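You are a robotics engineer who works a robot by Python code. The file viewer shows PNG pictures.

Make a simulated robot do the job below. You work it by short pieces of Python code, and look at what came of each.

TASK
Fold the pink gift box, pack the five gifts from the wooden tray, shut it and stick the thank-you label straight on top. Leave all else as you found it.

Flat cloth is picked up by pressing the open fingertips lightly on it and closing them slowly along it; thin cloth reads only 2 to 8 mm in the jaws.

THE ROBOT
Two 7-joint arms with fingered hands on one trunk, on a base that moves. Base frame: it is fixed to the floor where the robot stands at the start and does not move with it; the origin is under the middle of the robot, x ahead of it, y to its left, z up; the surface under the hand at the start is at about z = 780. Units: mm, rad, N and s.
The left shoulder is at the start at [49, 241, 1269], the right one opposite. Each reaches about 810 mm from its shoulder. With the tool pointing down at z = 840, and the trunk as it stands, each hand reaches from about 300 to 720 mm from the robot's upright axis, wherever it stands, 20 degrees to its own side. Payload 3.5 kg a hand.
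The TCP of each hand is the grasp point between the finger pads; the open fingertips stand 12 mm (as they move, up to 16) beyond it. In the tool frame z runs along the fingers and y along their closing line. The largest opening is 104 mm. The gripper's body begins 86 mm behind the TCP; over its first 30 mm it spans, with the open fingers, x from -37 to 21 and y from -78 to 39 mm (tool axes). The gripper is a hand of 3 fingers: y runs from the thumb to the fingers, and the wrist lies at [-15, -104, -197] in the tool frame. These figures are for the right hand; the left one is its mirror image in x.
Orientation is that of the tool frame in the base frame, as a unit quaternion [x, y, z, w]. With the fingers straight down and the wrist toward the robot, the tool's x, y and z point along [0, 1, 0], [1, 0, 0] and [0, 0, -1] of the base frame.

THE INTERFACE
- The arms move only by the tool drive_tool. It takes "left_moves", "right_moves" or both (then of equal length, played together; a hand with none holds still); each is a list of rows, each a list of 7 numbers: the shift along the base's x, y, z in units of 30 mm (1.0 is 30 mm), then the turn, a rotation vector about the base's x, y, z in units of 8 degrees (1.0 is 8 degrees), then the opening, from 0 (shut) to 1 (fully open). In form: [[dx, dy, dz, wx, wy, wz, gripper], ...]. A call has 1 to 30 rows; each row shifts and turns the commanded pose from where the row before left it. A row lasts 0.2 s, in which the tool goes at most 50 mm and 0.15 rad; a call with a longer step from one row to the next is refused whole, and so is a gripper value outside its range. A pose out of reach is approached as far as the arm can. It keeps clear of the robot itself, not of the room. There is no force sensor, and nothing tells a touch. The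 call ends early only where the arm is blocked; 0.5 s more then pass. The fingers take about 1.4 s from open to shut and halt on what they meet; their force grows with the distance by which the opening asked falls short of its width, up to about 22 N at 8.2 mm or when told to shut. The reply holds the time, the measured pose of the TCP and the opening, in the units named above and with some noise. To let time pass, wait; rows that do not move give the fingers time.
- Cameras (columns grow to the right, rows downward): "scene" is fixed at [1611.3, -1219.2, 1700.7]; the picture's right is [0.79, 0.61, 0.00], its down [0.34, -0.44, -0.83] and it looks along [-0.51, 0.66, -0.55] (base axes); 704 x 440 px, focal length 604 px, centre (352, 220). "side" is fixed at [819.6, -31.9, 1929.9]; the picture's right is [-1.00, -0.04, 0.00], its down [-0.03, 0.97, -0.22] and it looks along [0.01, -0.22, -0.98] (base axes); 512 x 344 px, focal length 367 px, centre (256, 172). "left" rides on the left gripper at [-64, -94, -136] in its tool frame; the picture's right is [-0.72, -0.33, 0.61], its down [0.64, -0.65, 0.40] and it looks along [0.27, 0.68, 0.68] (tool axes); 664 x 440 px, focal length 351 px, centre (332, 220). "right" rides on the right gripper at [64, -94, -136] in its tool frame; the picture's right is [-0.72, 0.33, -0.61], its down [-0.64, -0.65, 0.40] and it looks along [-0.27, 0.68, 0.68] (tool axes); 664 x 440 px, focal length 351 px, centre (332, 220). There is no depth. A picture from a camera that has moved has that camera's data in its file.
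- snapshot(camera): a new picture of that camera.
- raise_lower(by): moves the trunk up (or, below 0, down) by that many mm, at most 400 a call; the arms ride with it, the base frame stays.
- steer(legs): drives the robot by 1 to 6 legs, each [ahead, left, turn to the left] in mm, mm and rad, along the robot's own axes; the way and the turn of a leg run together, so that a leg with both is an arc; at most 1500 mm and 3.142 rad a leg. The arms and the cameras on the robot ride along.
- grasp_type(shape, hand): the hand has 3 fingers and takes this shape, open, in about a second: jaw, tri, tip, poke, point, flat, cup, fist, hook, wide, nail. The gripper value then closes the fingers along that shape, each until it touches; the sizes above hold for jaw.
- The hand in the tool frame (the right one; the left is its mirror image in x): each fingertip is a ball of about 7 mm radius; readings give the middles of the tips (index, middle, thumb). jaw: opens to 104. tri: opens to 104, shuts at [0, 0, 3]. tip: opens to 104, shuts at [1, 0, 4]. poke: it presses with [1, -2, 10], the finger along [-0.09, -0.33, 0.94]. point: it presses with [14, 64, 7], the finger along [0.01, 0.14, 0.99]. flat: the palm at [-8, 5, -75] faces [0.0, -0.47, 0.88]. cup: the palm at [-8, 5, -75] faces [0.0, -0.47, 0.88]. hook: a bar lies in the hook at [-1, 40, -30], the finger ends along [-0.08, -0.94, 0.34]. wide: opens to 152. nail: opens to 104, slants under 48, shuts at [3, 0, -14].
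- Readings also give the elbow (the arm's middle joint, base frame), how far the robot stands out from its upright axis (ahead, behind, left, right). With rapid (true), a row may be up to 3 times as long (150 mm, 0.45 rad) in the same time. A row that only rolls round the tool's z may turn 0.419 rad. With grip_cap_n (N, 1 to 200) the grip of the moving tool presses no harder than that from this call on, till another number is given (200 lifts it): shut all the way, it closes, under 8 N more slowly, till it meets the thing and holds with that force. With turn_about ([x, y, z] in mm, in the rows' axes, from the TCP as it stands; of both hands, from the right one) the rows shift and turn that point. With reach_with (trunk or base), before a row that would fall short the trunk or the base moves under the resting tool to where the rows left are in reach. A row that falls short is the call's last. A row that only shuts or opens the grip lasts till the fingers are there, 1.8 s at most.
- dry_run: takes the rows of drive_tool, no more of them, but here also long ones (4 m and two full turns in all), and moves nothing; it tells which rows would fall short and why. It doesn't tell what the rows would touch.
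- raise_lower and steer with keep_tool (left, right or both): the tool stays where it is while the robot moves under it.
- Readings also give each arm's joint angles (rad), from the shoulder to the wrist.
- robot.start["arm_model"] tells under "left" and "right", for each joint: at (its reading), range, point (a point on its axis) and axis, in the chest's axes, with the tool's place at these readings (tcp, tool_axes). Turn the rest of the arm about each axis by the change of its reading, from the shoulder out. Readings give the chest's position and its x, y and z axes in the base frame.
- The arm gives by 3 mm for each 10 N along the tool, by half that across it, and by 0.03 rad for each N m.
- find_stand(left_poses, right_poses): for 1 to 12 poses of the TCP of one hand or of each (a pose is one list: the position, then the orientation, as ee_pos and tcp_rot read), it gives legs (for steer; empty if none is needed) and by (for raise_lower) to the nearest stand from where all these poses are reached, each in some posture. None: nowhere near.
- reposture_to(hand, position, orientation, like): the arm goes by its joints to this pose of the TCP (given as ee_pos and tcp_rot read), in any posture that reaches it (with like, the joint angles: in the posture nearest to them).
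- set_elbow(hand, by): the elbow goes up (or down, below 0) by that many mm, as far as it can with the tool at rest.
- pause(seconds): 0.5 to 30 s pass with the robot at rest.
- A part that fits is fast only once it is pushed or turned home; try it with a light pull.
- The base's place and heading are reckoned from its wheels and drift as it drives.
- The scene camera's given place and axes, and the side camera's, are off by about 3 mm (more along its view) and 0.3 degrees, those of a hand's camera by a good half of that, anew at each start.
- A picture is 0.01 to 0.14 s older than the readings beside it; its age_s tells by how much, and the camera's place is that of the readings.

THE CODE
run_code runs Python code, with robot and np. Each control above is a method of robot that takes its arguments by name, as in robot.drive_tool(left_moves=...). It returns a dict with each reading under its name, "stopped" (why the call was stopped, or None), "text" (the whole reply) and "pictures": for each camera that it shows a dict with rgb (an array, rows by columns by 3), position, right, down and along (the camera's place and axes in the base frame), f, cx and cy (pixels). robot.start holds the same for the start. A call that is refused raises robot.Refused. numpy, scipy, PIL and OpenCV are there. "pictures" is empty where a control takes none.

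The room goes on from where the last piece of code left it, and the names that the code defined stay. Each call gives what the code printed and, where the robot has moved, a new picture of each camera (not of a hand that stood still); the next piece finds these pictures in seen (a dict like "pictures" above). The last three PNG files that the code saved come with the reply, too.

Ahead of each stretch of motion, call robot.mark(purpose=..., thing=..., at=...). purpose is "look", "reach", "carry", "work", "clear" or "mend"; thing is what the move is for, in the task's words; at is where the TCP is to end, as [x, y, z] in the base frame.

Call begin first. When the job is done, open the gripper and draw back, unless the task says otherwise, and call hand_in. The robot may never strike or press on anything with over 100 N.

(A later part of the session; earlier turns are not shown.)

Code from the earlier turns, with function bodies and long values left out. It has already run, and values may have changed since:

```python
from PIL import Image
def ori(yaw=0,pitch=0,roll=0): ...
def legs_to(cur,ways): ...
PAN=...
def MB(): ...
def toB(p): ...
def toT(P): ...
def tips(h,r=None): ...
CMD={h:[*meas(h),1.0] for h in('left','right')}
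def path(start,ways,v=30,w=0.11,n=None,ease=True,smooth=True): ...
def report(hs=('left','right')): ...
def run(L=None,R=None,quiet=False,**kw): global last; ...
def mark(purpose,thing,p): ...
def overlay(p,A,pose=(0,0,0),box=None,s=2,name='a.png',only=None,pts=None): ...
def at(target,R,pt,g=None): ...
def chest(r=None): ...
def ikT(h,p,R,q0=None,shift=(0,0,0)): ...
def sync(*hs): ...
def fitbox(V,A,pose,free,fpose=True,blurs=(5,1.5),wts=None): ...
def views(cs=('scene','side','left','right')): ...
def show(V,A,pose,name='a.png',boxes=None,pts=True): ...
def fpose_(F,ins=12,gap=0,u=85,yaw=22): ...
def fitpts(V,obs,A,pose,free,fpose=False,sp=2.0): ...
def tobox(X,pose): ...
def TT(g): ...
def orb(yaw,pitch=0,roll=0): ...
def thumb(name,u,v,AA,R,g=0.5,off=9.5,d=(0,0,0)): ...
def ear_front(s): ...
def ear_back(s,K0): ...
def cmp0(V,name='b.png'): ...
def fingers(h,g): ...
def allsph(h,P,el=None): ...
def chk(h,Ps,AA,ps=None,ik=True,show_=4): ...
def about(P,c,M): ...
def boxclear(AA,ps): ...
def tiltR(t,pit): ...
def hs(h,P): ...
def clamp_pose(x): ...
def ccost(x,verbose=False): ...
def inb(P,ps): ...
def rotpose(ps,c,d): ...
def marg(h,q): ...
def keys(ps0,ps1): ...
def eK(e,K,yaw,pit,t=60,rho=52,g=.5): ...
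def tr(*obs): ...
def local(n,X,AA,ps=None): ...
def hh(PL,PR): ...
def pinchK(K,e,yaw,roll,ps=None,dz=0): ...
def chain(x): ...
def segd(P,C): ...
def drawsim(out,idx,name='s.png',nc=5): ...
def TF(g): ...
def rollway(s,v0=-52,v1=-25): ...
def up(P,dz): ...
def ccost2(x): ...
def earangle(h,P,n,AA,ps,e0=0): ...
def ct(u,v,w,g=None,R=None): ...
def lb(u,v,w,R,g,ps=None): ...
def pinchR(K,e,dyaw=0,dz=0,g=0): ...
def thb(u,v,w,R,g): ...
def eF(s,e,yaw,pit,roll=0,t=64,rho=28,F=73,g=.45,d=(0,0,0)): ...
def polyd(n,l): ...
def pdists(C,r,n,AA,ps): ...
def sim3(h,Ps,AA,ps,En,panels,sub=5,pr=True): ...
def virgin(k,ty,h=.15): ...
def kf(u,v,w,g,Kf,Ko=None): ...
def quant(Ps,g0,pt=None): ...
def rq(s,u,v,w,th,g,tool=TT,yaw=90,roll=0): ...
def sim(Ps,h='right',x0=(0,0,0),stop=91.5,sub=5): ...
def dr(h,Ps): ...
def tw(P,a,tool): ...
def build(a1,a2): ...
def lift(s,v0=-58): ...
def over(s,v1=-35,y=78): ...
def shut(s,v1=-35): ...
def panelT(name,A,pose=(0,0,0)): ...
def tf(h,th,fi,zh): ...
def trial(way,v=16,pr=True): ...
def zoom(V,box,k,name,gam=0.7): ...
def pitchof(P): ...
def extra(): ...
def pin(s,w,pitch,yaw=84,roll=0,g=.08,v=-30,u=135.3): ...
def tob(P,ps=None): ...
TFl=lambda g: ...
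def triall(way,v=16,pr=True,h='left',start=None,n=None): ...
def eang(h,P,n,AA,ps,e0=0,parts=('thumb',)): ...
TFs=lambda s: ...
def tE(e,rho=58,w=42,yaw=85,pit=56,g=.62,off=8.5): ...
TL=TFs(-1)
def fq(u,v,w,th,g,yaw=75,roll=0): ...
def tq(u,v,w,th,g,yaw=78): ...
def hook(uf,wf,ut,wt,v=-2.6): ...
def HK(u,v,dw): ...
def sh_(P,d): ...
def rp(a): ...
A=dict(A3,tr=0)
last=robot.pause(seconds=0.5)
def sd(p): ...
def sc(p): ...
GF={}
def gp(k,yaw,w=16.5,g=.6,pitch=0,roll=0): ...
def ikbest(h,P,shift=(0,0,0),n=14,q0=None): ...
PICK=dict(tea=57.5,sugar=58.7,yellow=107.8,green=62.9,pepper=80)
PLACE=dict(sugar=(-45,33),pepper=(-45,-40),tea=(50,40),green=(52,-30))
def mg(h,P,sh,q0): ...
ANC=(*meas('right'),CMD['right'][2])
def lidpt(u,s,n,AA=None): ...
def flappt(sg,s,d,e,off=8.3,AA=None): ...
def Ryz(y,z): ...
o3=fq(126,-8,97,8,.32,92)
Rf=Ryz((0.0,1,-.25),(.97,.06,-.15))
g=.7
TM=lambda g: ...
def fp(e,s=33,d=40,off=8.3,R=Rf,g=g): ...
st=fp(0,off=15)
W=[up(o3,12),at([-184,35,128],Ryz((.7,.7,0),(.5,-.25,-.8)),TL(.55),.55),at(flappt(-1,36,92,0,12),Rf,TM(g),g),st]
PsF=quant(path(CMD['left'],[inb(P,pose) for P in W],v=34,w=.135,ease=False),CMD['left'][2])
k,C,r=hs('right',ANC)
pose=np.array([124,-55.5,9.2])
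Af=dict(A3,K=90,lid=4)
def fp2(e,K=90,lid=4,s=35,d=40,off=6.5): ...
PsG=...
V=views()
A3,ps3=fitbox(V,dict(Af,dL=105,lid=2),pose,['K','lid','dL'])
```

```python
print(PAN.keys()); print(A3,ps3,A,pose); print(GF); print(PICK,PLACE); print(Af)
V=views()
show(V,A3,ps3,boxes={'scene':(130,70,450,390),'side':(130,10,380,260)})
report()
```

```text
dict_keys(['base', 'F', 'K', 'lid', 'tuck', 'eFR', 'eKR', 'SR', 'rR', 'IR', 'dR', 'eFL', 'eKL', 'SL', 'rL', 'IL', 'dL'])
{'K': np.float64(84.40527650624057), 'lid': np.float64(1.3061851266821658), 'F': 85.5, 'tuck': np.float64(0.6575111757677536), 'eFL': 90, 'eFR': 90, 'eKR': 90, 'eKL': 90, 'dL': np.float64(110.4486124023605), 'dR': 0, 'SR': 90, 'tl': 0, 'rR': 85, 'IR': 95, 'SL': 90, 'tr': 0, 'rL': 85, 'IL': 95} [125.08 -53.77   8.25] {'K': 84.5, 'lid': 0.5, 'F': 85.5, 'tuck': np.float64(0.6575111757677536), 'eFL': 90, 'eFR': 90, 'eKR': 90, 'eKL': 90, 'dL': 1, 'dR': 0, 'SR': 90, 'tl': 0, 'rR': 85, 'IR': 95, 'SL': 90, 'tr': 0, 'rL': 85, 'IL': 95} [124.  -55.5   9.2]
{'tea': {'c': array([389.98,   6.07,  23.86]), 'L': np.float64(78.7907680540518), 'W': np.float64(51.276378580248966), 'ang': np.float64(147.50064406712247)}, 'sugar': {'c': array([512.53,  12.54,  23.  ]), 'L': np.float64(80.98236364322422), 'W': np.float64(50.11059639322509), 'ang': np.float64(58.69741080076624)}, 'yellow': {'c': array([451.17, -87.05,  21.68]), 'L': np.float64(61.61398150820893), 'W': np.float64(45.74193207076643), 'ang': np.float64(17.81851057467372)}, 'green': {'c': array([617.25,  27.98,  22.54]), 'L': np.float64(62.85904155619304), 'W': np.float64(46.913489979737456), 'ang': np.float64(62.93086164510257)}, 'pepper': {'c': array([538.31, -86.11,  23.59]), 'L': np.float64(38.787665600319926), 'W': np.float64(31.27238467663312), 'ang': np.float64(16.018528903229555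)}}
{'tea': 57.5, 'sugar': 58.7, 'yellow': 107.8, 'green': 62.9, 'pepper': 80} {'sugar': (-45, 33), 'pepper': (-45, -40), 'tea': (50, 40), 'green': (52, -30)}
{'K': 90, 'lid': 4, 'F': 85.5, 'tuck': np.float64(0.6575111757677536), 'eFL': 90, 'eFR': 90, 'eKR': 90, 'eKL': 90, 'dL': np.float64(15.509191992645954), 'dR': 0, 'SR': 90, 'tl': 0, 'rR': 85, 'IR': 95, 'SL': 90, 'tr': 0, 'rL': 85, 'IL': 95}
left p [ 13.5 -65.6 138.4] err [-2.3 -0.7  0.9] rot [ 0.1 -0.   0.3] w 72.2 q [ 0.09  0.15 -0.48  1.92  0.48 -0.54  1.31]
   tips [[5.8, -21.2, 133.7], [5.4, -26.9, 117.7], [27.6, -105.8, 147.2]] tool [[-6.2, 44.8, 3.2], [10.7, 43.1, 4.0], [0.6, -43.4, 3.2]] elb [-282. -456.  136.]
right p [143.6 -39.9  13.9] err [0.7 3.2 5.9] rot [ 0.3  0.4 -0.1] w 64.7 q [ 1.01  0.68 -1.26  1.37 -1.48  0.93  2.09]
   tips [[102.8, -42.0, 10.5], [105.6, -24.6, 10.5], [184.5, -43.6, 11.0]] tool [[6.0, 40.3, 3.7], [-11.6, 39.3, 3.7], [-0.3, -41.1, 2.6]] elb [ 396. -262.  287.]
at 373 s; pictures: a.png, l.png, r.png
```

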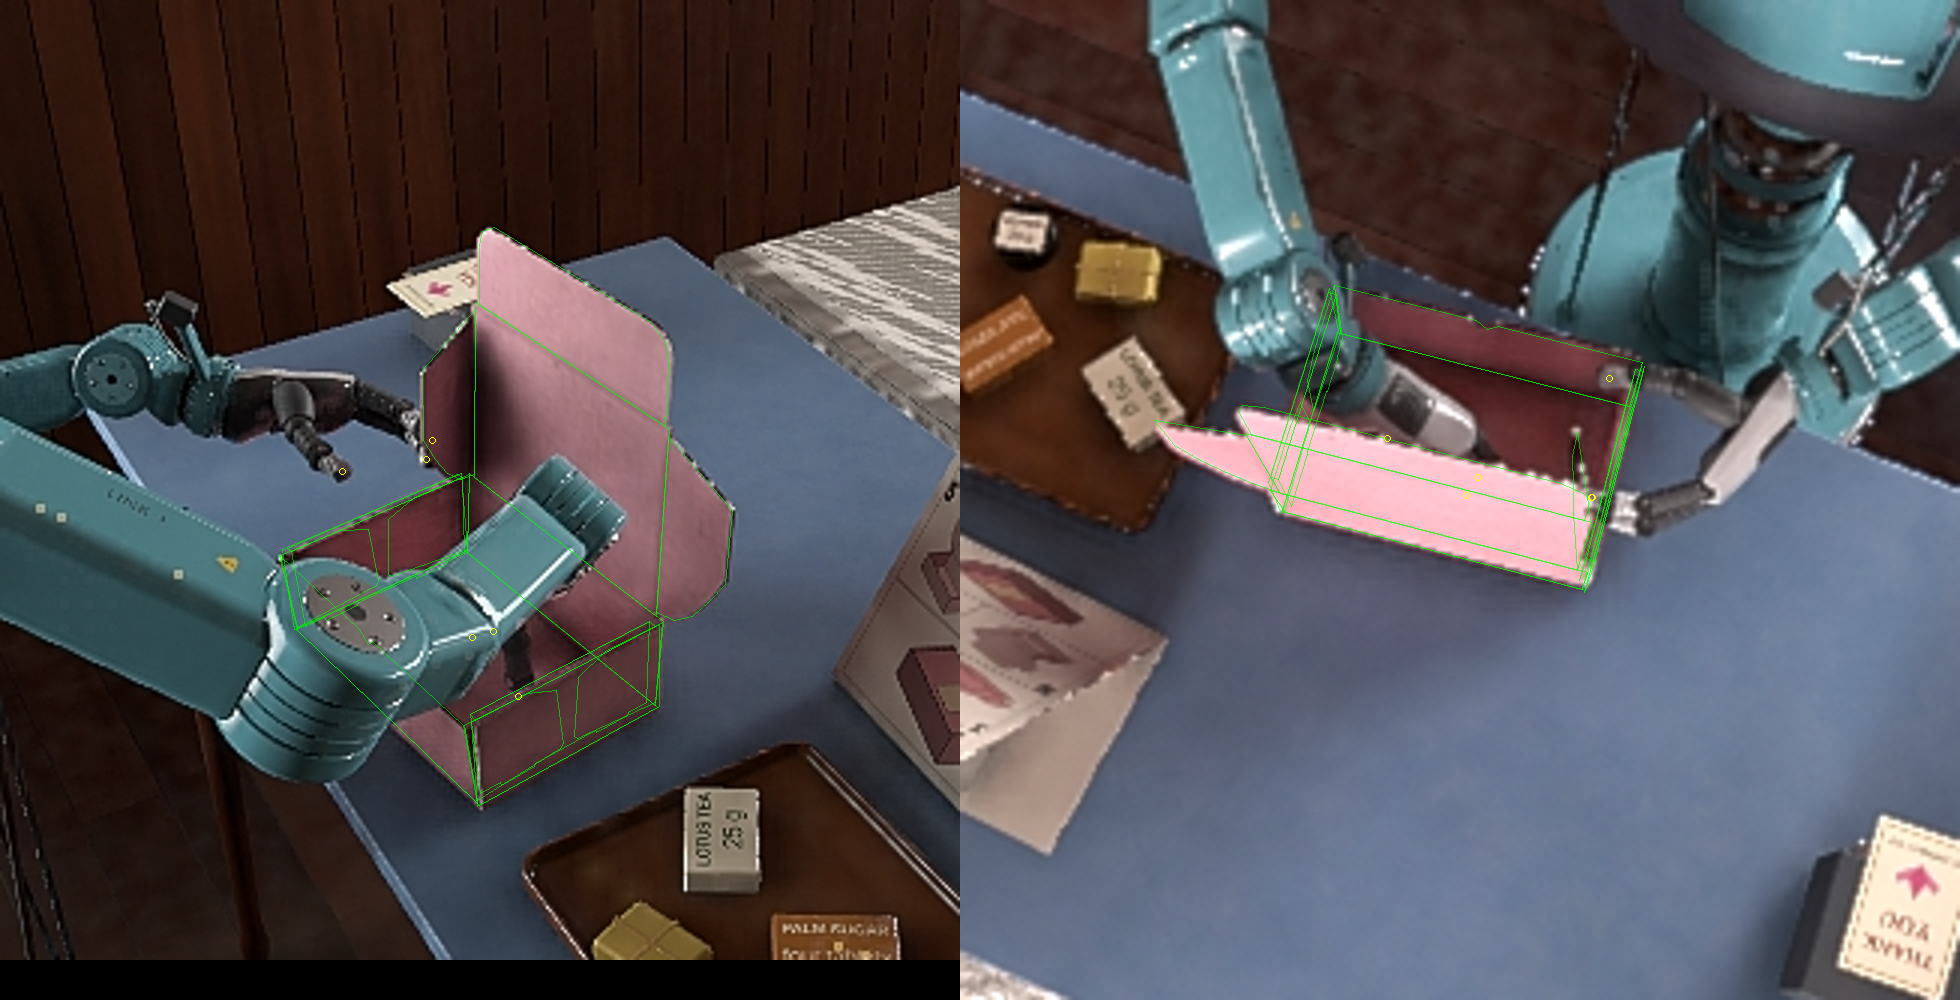

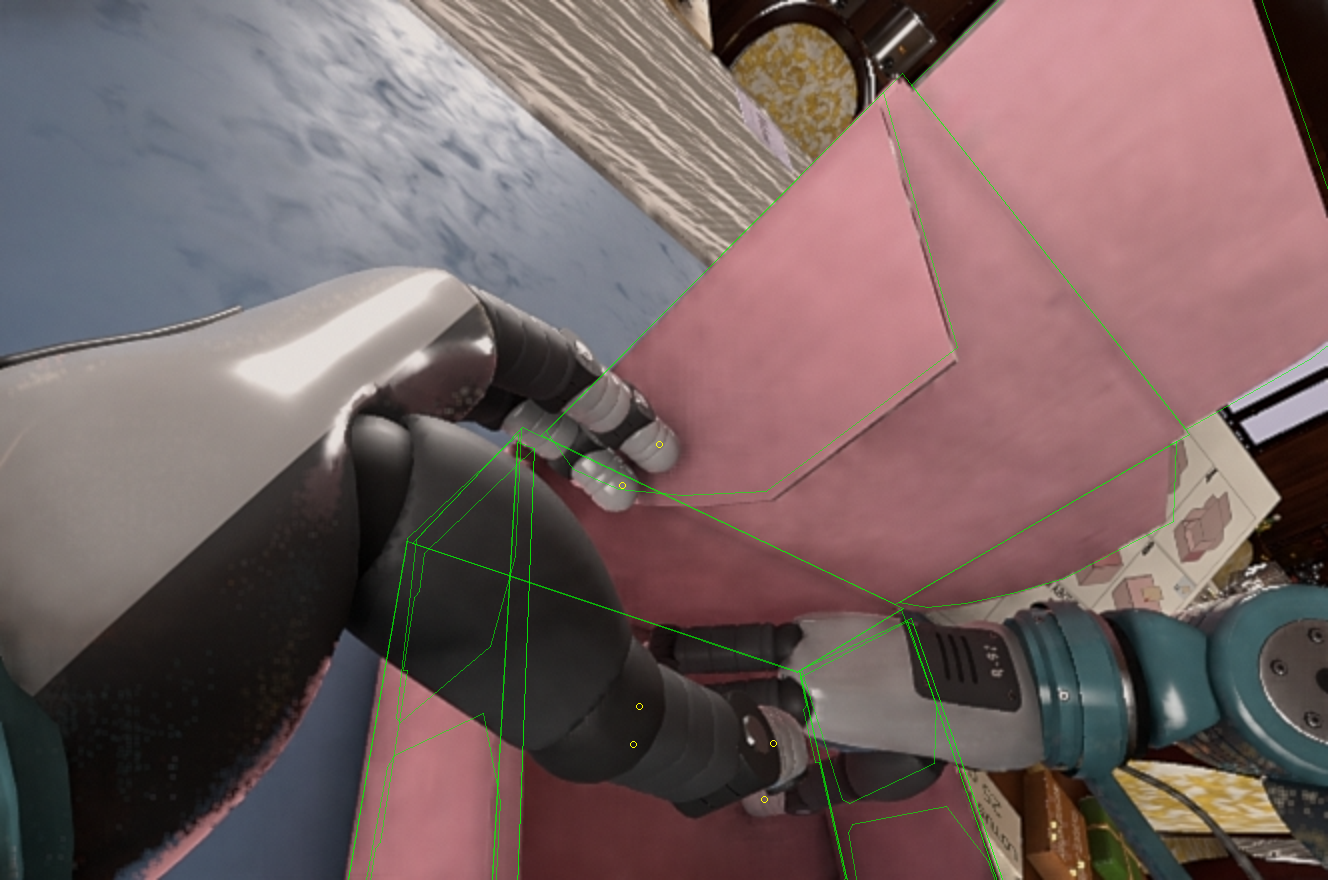

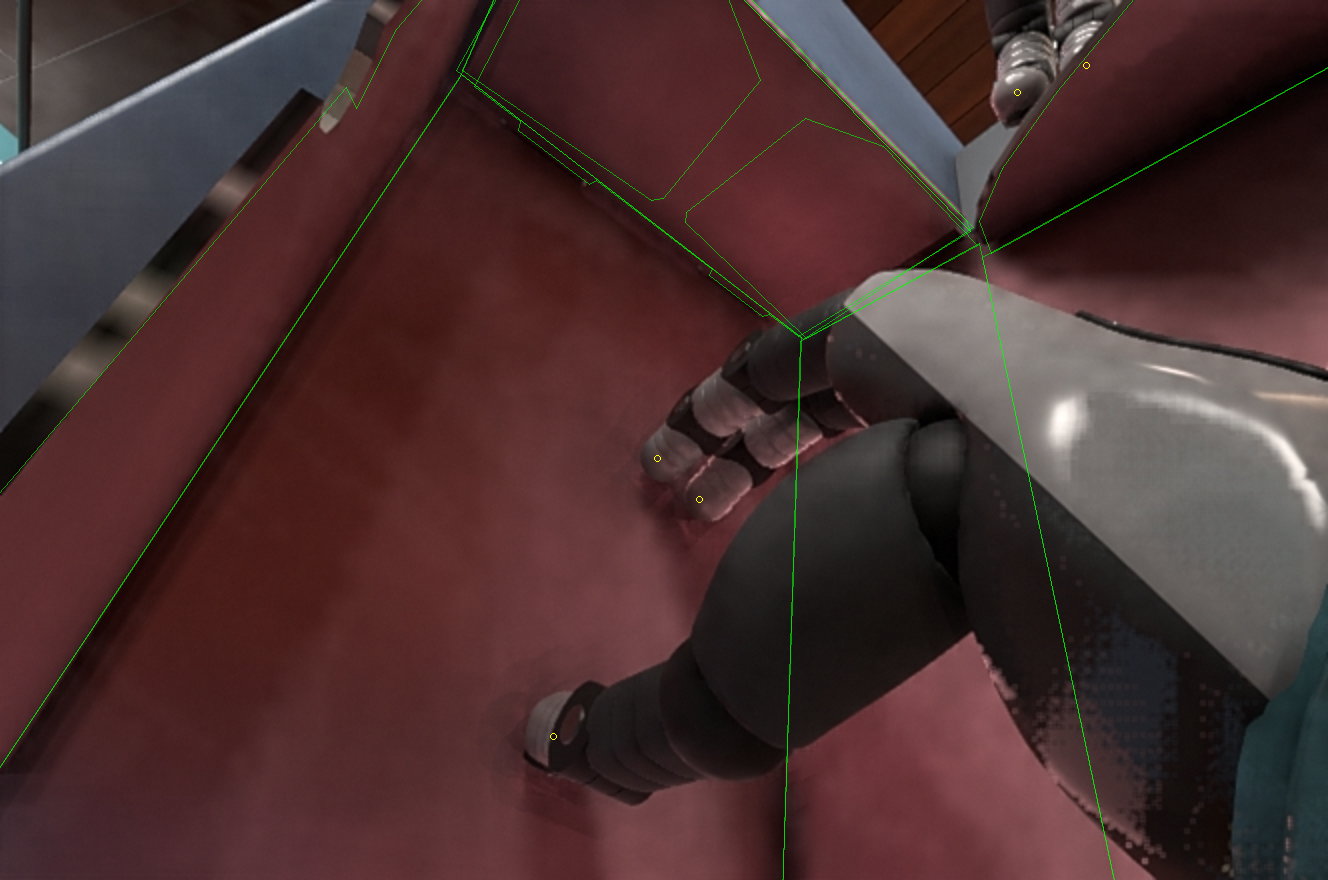

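```python
for k in PAN: print(k,PAN[k][0],PAN[k][1],PAN[k][2],np.round(PAN[k][3]).astype(int).tolist() if k in('base','F','K','lid','tuck','dL') else '')
print(last['text'])
```

```text
base None None None [[-128, -82], [128, -82], [128, 82], [-128, 82]]
F base (0, -81.5) (-1, 0) [[-126, -82], [126, -82], [126, -160], [9, -160], [0, -150], [-9, -160], [-126, -160]]
K base (0, 81.5) (1, 0) [[-126, 82], [126, 82], [126, 160], [-126, 160]]
lid K (0, 160) (1, 0) [[-118, 160], [118, 160], [118, 320], [-118, 320]]
tuck lid (0, 320) (1, 0) [[-113, 320], [113, 320], [113, 370], [108, 384], [93, 392], [-93, 392], [-108, 384], [-113, 370]]
eFR F (125.5, 0) (0, -1) 
eKR K (125.5, 0) (0, -1) 
SR base (128, 0) (0, -1) 
rR SR (207.5, 0) (0, -1) 
IR rR (214, 0) (0, -1) 
dR lid (117.5, 0) (0, -1) 
eFL F (-125.5, 0) (0, 1) 
eKL K (-125.5, 0) (0, 1) 
SL base (-128, 0) (0, 1) 
rL SL (-207.5, 0) (0, 1) 
IL rL (-214, 0) (0, 1) 
dL lid (-117.5, 0) (0, 1) [[-118, 163], [-138, 168], [-156, 183], [-172, 204], [-187, 229], [-187, 290], [-118, 314]]
clock: 373.5
left_ee_pos: [738.9, -423.0, 918.9]
left_tcp_rot: [-0.03, 0.758, -0.125, 0.639]
left_width: 72.2
left_shape: jaw
left_fingertips: [[-6.2, 44.8, 3.2], [10.7, 43.1, 4.0], [0.6, -43.4, 3.2]]
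left_joint angles: [0.089, 0.152, -0.485, 1.915, 0.476, -0.538, 1.312]
left_elbow: [318.8, -674.6, 916.1]
right_ee_pos: [869.1, -447.7, 794.4]
right_tcp_rot: [-0.519, 0.855, 0.004, 0.0]
right_width: 64.7
right_shape: jaw
right_fingertips: [[6.0, 40.3, 3.7], [-11.6, 39.3, 3.7], [-0.3, -41.1, 2.6]]
right_joint angles: [1.014, 0.684, -1.26, 1.372, -1.48, 0.929, 2.091]
right_elbow: [1020.8, -748.2, 1067.8]
left joints allow a turn about the tool's z of: [5.76, -0.698]
trunk travel left (down, up): [-314.0, 440.0]
robot x, y, heading: [548.6, -844.7, 1.209]
stands out: [541.0, 240.0, 335.0, 483.0]
chest position: [560.5, -807.6, 1219.1]
chest axes: [[0.3567, 0.927, -0.1158], [-0.9333, 0.3591, -0.0001], [0.0415, 0.1081, 0.9933]]
at 373 s; pictures: none, as the robot has not moved
```

```python
A=dict(A3); pose=np.array(ps3)
im=Image.new('RGB',(1408+1024,880)); 
circ=lambda c,r,w:[np.array([c[0]+r*np.cos(a),c[1]+r*np.sin(a),w]) for a in np.linspace(0,2*np.pi,40)]
pts=circ((-6,-530),240,-600)+circ((184,-490),240,-600)
im.paste(overlay(V['scene'],None,pose,None,2,None,pts=pts),(0,0)); im.paste(overlay(V['side'],None,pose,None,2,None,pts=pts),(1408,0)); im.save('a.png')
print([ (j['range']) for j in robot.start['arm_model']['right']['joints']] if 'joints' in robot.start['arm_model']['right'] else robot.start['arm_model']['right'])
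for shf in [(190,40,0),(190,0,0),(230,40,0),(150,40,0)]:
    print(shf)
    for k,y in [('tea',147.5),('tea',57.5),('sugar',58.7),('yellow',107.8),('green',62.9),('green',152.9),('pepper',80)]:
        P=gp(k,y); q,e,er,el=ikT('right',P[0],P[1],None,shf); print('  ',k,y,round(e),round(er,2),q.round(2))
    for k,(u,v) in PLACE.items():
        P=lb(u,v,16,ori(90,0,0),.6); q,e,er,el=ikT('right',P[0],P[1],None,shf); print('   pl',k,round(e),round(er,2),q.round(2))
```

```text
{'at': [-0.11781, 0.71209, 0.14434, 2.50106, 0.56653, -1.56835, 0.47595], 'range': [[-1.15192, 2.96706], [-0.40143, 2.56563], [-2.56563, 2.56563], [0.03491, 2.51327], [-2.86234, 2.86234], [-2.00713, 2.00713], [-3.00197, 3.00197]], 'point': [[20.0, -173.5, 0.0], [20.0, -240.5, 0.0], [12.0, -299.6, -68.0], [21.7, -440.7, -227.4], [102.4, -413.6, -188.4], [228.3, -326.7, -76.9], [264.9, -326.7, -117.9]], 'axis': [[0.0, -1.0, 0.0], [-0.9931, 0.0, 0.1175], [-0.089, -0.6534, -0.7517], [-0.0669, -0.7491, 0.6591], [0.6653, 0.4588, 0.589], [0.3427, -0.8885, 0.305], [0.6649, 0.0, -0.7469]], 'slides': [False, False, False, False, False, False, False], 'tcp': [348.5, -311.6, -264.9], 'tool_axes': [[-0.0006, 1.0, -0.0005], [0.9967, 0.0006, 0.0815], [0.0815, -0.0004, -0.9967]]}
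(190, 40, 0)
   tea 147.5 0 0.0 [ 1.28  0.31 -1.56  0.57 -1.21  1.64  0.79]
   tea 57.5 0 0.0 [ 0.82  0.84 -1.05  1.57 -1.81  0.8   2.63]
   sugar 58.7 0 0.0 [ 0.94  1.02 -1.21  1.33 -1.28  0.78  2.09]
   yellow 107.8 0 0.0 [ 0.96  0.99 -1.27  1.51 -1.26  1.16  1.54]
   green 62.9 0 0.0 [ 1.    0.91 -1.11  0.77 -1.08  1.12  1.57]
   green 152.9 37 0.09 [ 1.29  0.41 -1.25  0.06 -1.68  1.77  0.1 ]
   pepper 80 0 0.0 [ 0.77  1.22 -1.14  1.52 -1.13  0.93  1.67]
   pl sugar 0 0.0 [ 1.15  0.   -1.45  0.96 -1.55  0.91  2.19]
   pl pepper 0 0.0 [ 0.96  0.15 -1.33  1.4  -1.92  0.99  2.5 ]
   pl tea 0 0.0 [ 1.14  0.24 -1.41  1.11 -1.49  0.97  2.08]
   pl green 0 0.0 [ 1.02  0.41 -1.37  1.51 -1.72  0.95  2.34]
(190, 0, 0)
   tea 147.5 29 0.01 [ 1.29  0.23 -1.4   0.42 -1.36  1.72  0.74]
   tea 57.5 0 0.0 [ 1.    0.77 -1.22  1.36 -1.64  0.76  2.52]
   sugar 58.7 0 0.0 [ 1.01  0.88 -1.19  1.1  -1.26  0.87  2.  ]
   yellow 107.8 0 0.0 [ 1.04  0.88 -1.3   1.31 -1.22  1.23  1.47]
   green 62.9 11 0.01 [ 1.13  0.69 -1.02  0.36 -1.2   1.25  1.44]
   green 152.9 90 0.06 [ 1.32  0.59 -1.35  0.47 -1.53  1.87  0.37]
   pepper 80 0 0.0 [ 0.87  1.1  -1.15  1.34 -1.14  1.02  1.65]
   pl sugar 0 0.0 [ 1.2  -0.16 -1.41  0.56 -1.41  0.98  1.92]
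   pl pepper 0 0.0 [ 1.09  0.11 -1.43  1.2  -1.71  0.92  2.36]
   pl tea 0 0.0 [ 1.19  0.11 -1.37  0.78 -1.39  1.04  1.87]
   pl green 0 0.0 [ 1.1   0.35 -1.4   1.31 -1.58  0.95  2.2 ]
(230, 40, 0)
   tea 147.5 0 0.0 [ 1.28  0.23 -1.55  0.56 -1.22  1.62  0.85]
   tea 57.5 0 0.0 [ 0.68  0.68 -0.82  1.59 -2.02  0.96  2.68]
   sugar 58.7 0 0.0 [ 0.96  0.98 -1.25  1.42 -1.4   0.73  2.26]
   yellow 107.8 0 0.0 [ 0.97  0.93 -1.29  1.56 -1.31  1.12  1.65]
   green 62.9 0 0.0 [ 0.97  0.95 -1.13  0.98 -1.13  1.01  1.73]
   green 152.9 42 0.02 [ 1.32  0.35 -1.42  0.06 -1.51  1.85  0.18]
   pepper 80 0 0.0 [ 0.8   1.18 -1.17  1.62 -1.23  0.86  1.82]
   pl sugar 0 0.0 [ 1.17 -0.16 -1.47  0.76 -1.51  0.9   2.14]
   pl pepper 0 0.0 [ 1.    0.03 -1.37  1.27 -1.91  0.96  2.51]
   pl tea 0 0.0 [ 1.16  0.12 -1.42  1.   -1.5   0.95  2.1 ]
   pl green 0 0.0 [ 1.02  0.3  -1.37  1.43 -1.77  0.96  2.39]
(150, 40, 0)
   tea 147.5 0 0.0 [ 1.28  0.35 -1.56  0.52 -1.22  1.67  0.7 ]
   tea 57.5 0 0.0 [ 0.92  0.94 -1.21  1.52 -1.61  0.71  2.49]
   sugar 58.7 0 0.0 [ 0.92  1.03 -1.16  1.22 -1.19  0.85  1.94]
   yellow 107.8 0 0.0 [ 0.95  1.04 -1.26  1.44 -1.2   1.21  1.42]
   green 62.9 0 0.0 [ 1.1   0.77 -1.09  0.34 -1.08  1.29  1.33]
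   green 152.9 47 0.12 [ 1.29  0.47 -1.21  0.06 -1.74  1.76  0.05]
   pepper 80 0 0.0 [ 0.76  1.23 -1.11  1.4  -1.05  1.    1.53]
   pl sugar 0 0.0 [ 1.14  0.14 -1.44  1.1  -1.57  0.93  2.2 ]
   pl pepper 0 0.0 [ 0.94  0.27 -1.31  1.51 -1.9   1.01  2.47]
   pl tea 0 0.0 [ 1.13  0.35 -1.39  1.19 -1.47  0.99  2.04]
   pl green 0 0.0 [ 1.01  0.53 -1.36  1.57 -1.67  0.95  2.28]
at 373 s; pictures: none, as the robot has not moved
```

View a.png

```text
The path a.png is not an absolute path, it should start with `/`. Maybe you meant /a.png?
```

```python
pts=circ((-6,-530),240,-640)+circ((184,-490),240,-640)
overlay(V['scene'],None,pose,None,2,'a.png',pts=pts); overlay(V['side'],None,pose,None,3,'b.png',pts=pts)
```

```text
at 373 s; pictures: a.png, b.png
```

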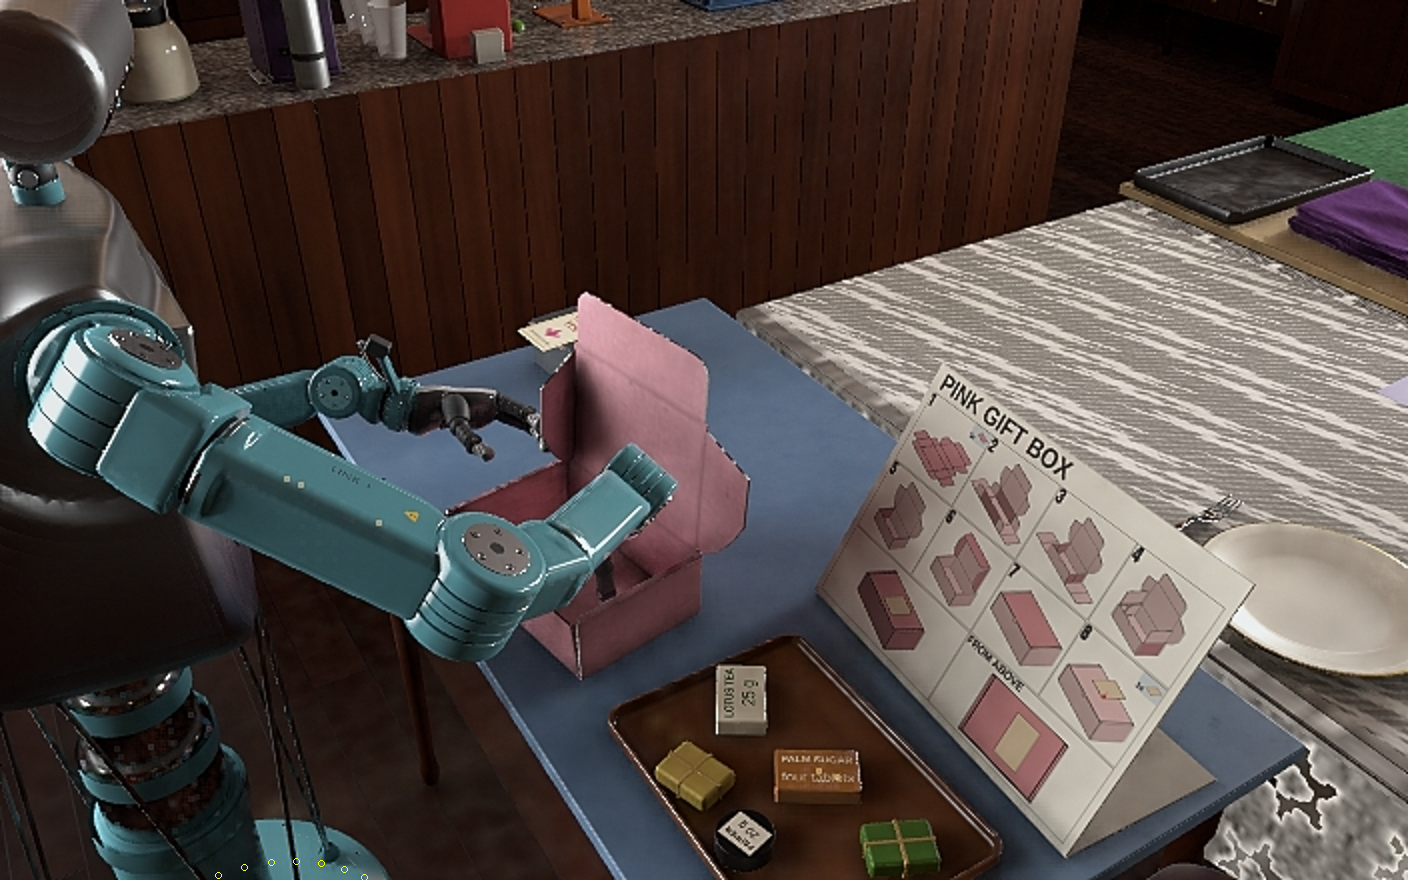

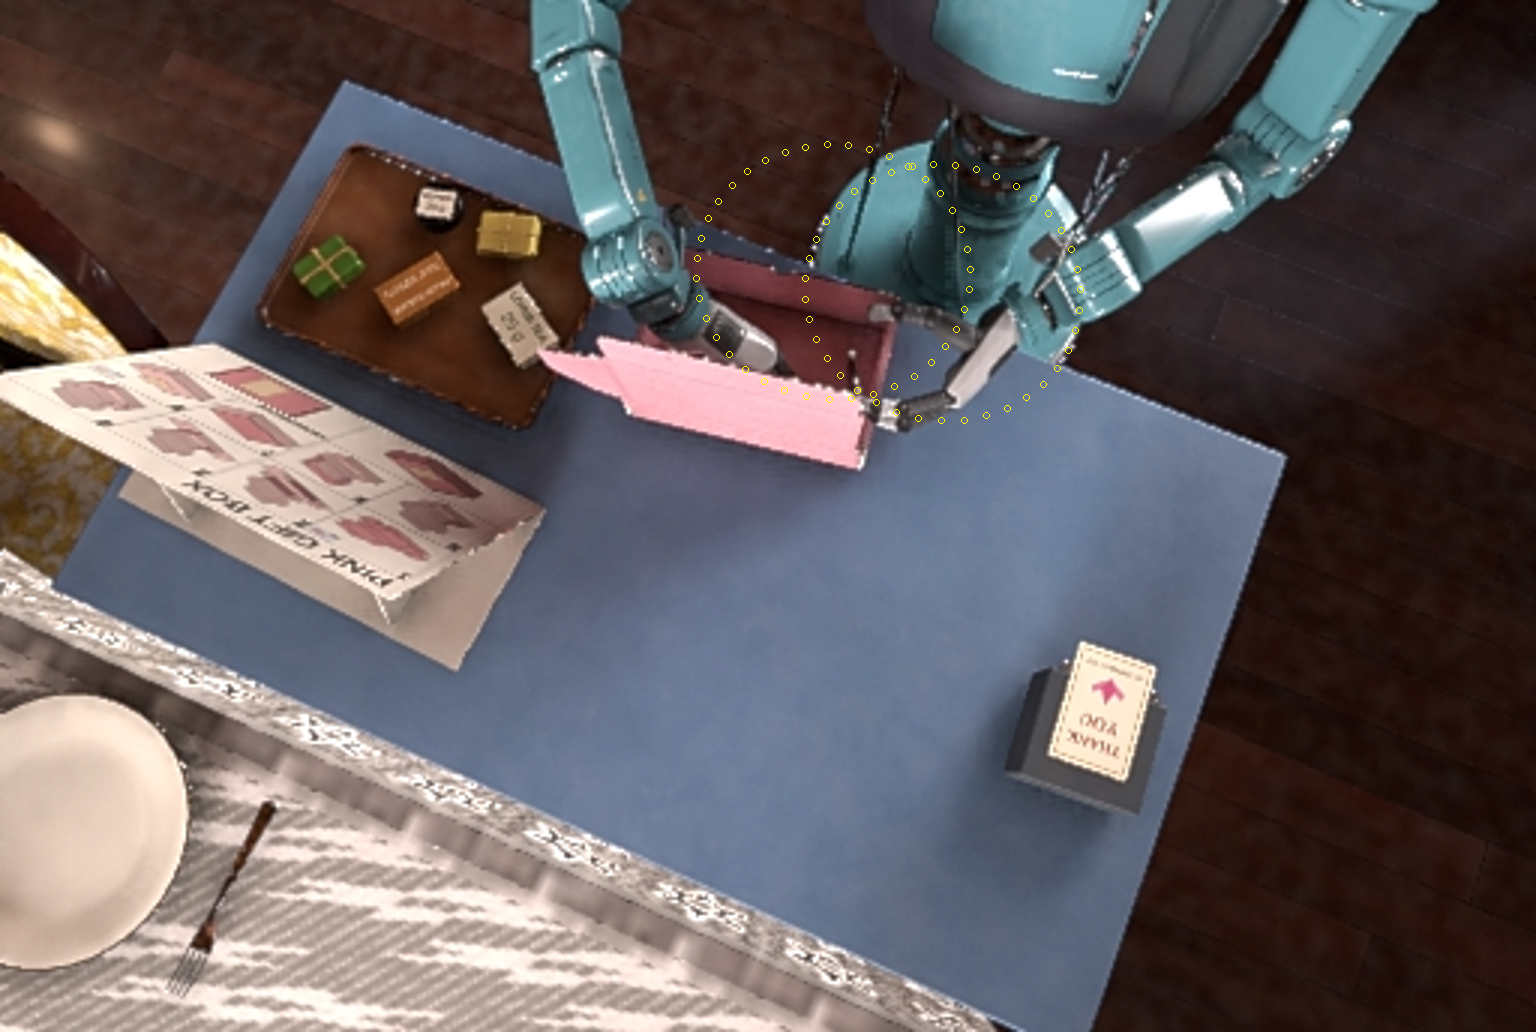

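```python
Lb=tob(CMD['left']); Rb=tob(CMD['right']); print(Lb[0].round(),Rb[0].round())
L=path(CMD['left'],[inb(sh_(Lb,(-55,0,3)),pose),inb(sh_(Lb,(-115,-15,15)),pose)],v=20)
R1=path(CMD['right'],[inb(sh_(Rb,(0,-4,40)),pose),lb(25,-12,125,ori(92,0,0),CMD['right'][2])],v=28)
R=[tuple(CMD['right'])]*4+R1
A['dL']=57
chk('right',R,A); print(len(L),len(R), dr('left',L),dr('right',R))
mark('clear','pink gift box',R[-1][0])
run(L,R)
V=views(); A,pose=fitbox(V,A,pose,['K','lid','dL']); show(V,A,pose,boxes={'scene':(130,70,450,390),'side':(130,10,380,260)})
```

```text
[-110.    5.  138.] [19.  8.  8.]
 chk right 9 ikerr 0 [('fing', 'base', -6, '@0'), ('thumb', 'base', -6, '@0')]
7 9 every row is in reach every row is in reach
left p [-96.7 -95.4 152.1] err [-0.9  0.8 -0.4] rot [ 0.2 -0.2 -0. ] w 72.0 q [-0.02  0.57 -0.39  2.1   0.77 -0.42  1.36]
   tips [[-103.6, -52.4, 146.8], [-104.4, -56.7, 131.4], [-82.9, -135.8, 160.9]] tool [[-5.3, 43.5, 3.5], [10.7, 43.1, 4.0], [0.6, -43.4, 3.2]] elb [-403. -485.  178.]
right p [152.4 -60.8 124.8] err [ 0.8  1.3 -0.2] rot [0.3 0.1 0.2] w 64.8 q [ 1.19  0.78 -1.21  1.57 -1.35  1.24  2.04]
   tips [[113.8, -74.0, 121.1], [110.7, -57.4, 121.1], [191.2, -52.7, 122.1]] tool [[6.0, 40.3, 3.7], [-10.8, 40.4, 3.8], [-0.9, -39.7, 2.7]] elb [ 422. -254.  334.]
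pose [123.  -38.1   8.7] {'K': 96.2, 'lid': -11.0, 'F': 85.5, 'tuck': 0.7, 'eFL': 90.0, 'eFR': 90.0, 'eKR': 90.0, 'eKL': 90.0, 'dL': 59.6, 'dR': 0.0, 'SR': 90.0, 'tl': 0.0, 'rR': 85.0, 'IR': 95.0, 'SL': 90.0, 'tr': 0.0, 'rL': 85.0, 'IL': 95.0}
at 376 s; pictures: scene, right, left, side, a.png, l.png, r.png
```

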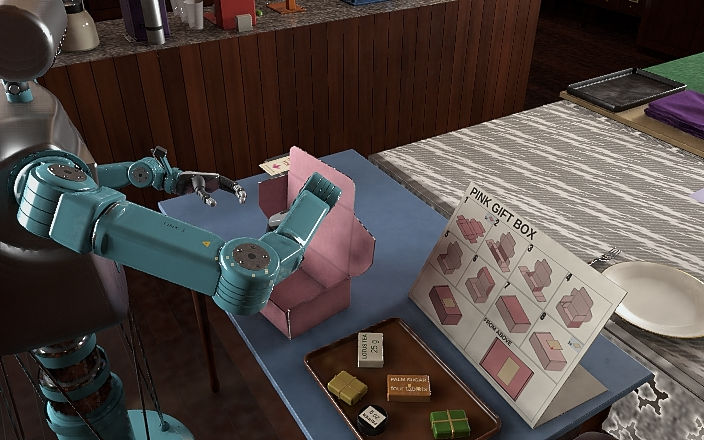

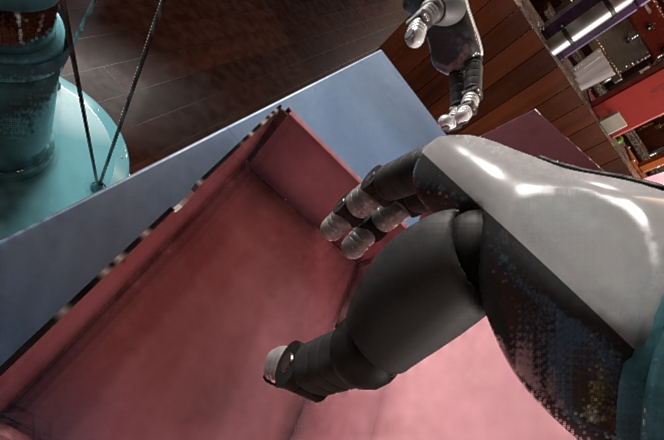

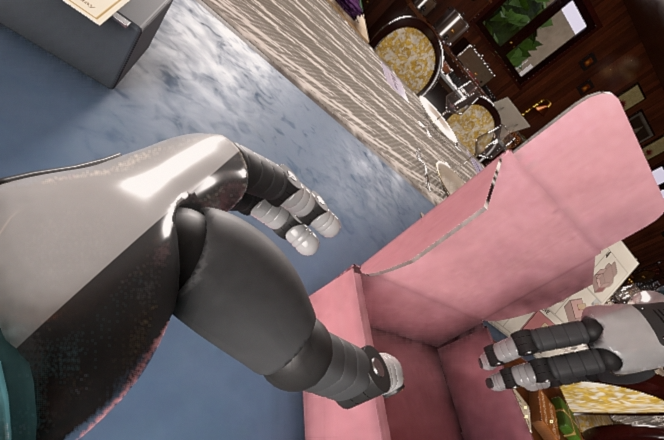

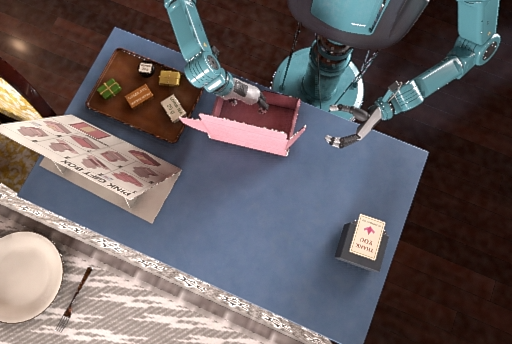

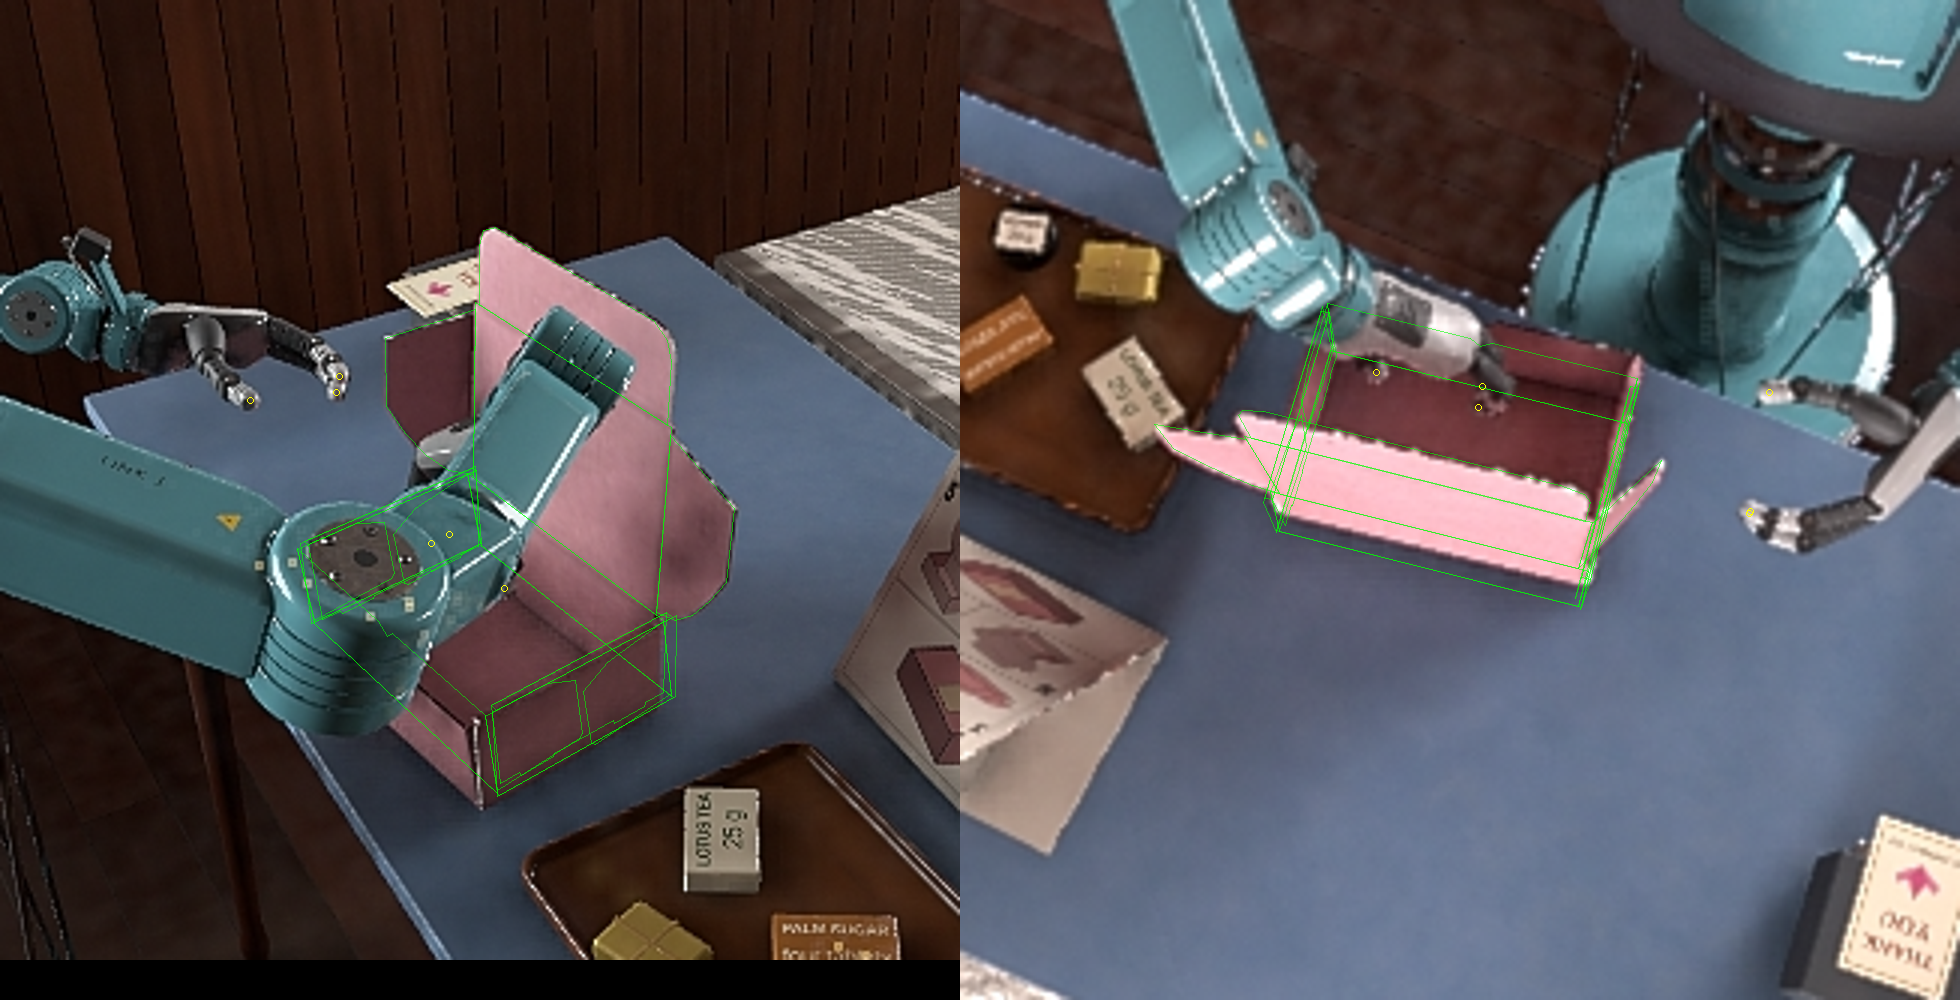

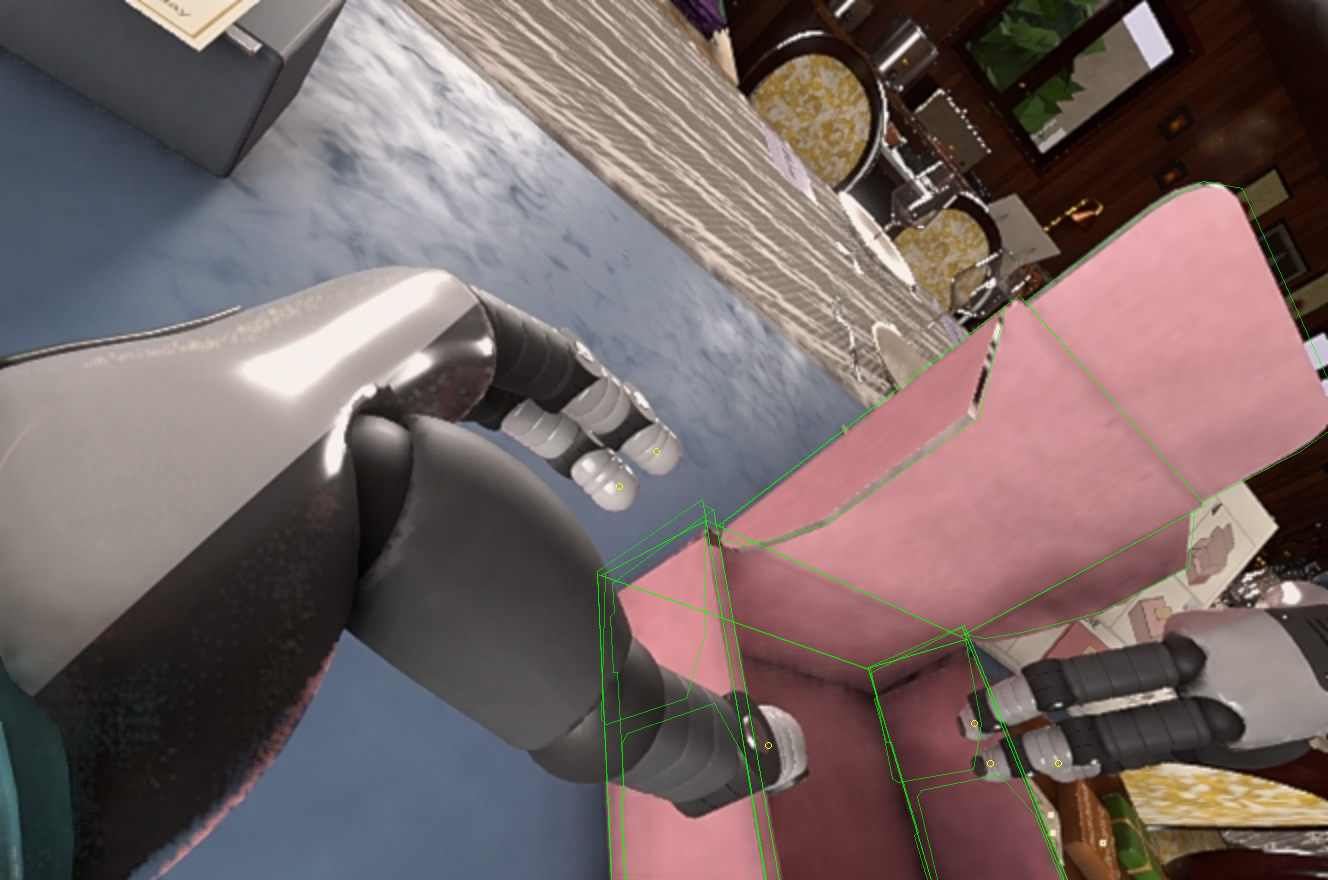

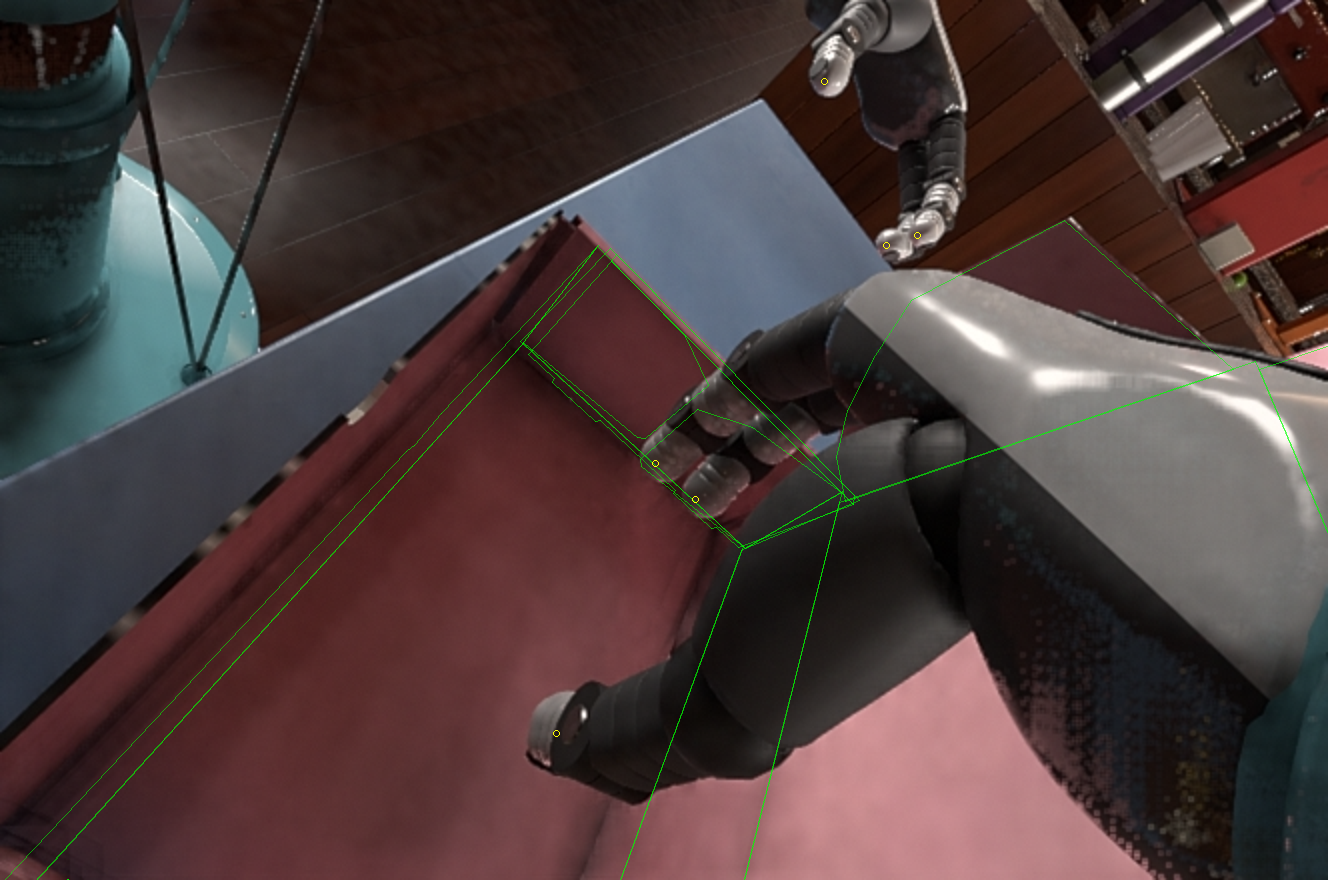

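```python
A=dict(A3,dL=59.6); pose=np.array(ps3)
cur=last['robot x, y, heading']; print(cur,toT([cur[0],cur[1],0]))
tg=toB((184,-490,0)); lg=legs_to(cur,[(tg[0],tg[1],cur[2])]); print(lg)
Ps=[sh_(CMD['right'],(190*t,40*t,0)) for t in np.linspace(0,1,10)]; chk('right',Ps,A,ik=False)
print(ikT('left',*CMD['left'][:2],None,(190,40,0)))
V0=V
mark('reach','gifts',Ps[-1][0])
last=robot.steer(legs=lg,keep_tool='left'); print(last['stopped']); sync(); report(); print(last['robot x, y, heading'],chest()[0])
V=views(); show(V,A,pose,boxes={'scene':(130,70,450,390),'side':(100,10,350,260)})
```

```text
[548.5, -844.7, 1.209] [  -5.83 -527.87 -780.5 ]
[[33.98515947067377, -190.56423222137664, 0.0]]
 chk right 10 ikerr 0 []
(array([ 0.13,  1.48, -0.87,  1.96,  0.89,  0.47,  1.79]), np.float64(1.302446348448666e-13), np.float64(8.146370346258471e-16), array([-357.24, -417.18,  387.38]))
None
left p [-97.1 -95.  151.9] err [0. 0. 0.] rot [0. 0. 0.] w 72.0 q [ 0.15  1.47 -0.89  1.95  0.86  0.47  1.81]
   tips [[-103.8, -51.8, 146.6], [-104.7, -56.2, 131.3], [-83.5, -135.4, 160.7]] tool [[-5.3, 43.5, 3.5], [10.7, 43.1, 4.0], [0.6, -43.4, 3.2]] elb [-358. -417.  384.]
right p [340.9 -25.  126.1] err [0. 0. 0.] rot [0. 0. 0.] w 64.8 q [ 1.19  0.78 -1.21  1.57 -1.35  1.24  2.04]
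   tips [[302.3, -37.9, 122.3], [299.3, -21.4, 122.3], [379.9, -17.3, 123.4]] tool [[6.0, 40.3, 3.7], [-10.8, 40.4, 3.8], [-0.9, -39.7, 2.7]] elb [ 611. -215.  335.]
[733.7, -879.6, 1.197] [ 178.86 -450.82  439.6 ]
at 380 s; pictures: scene, right, side, a.png, l.png, r.png
```

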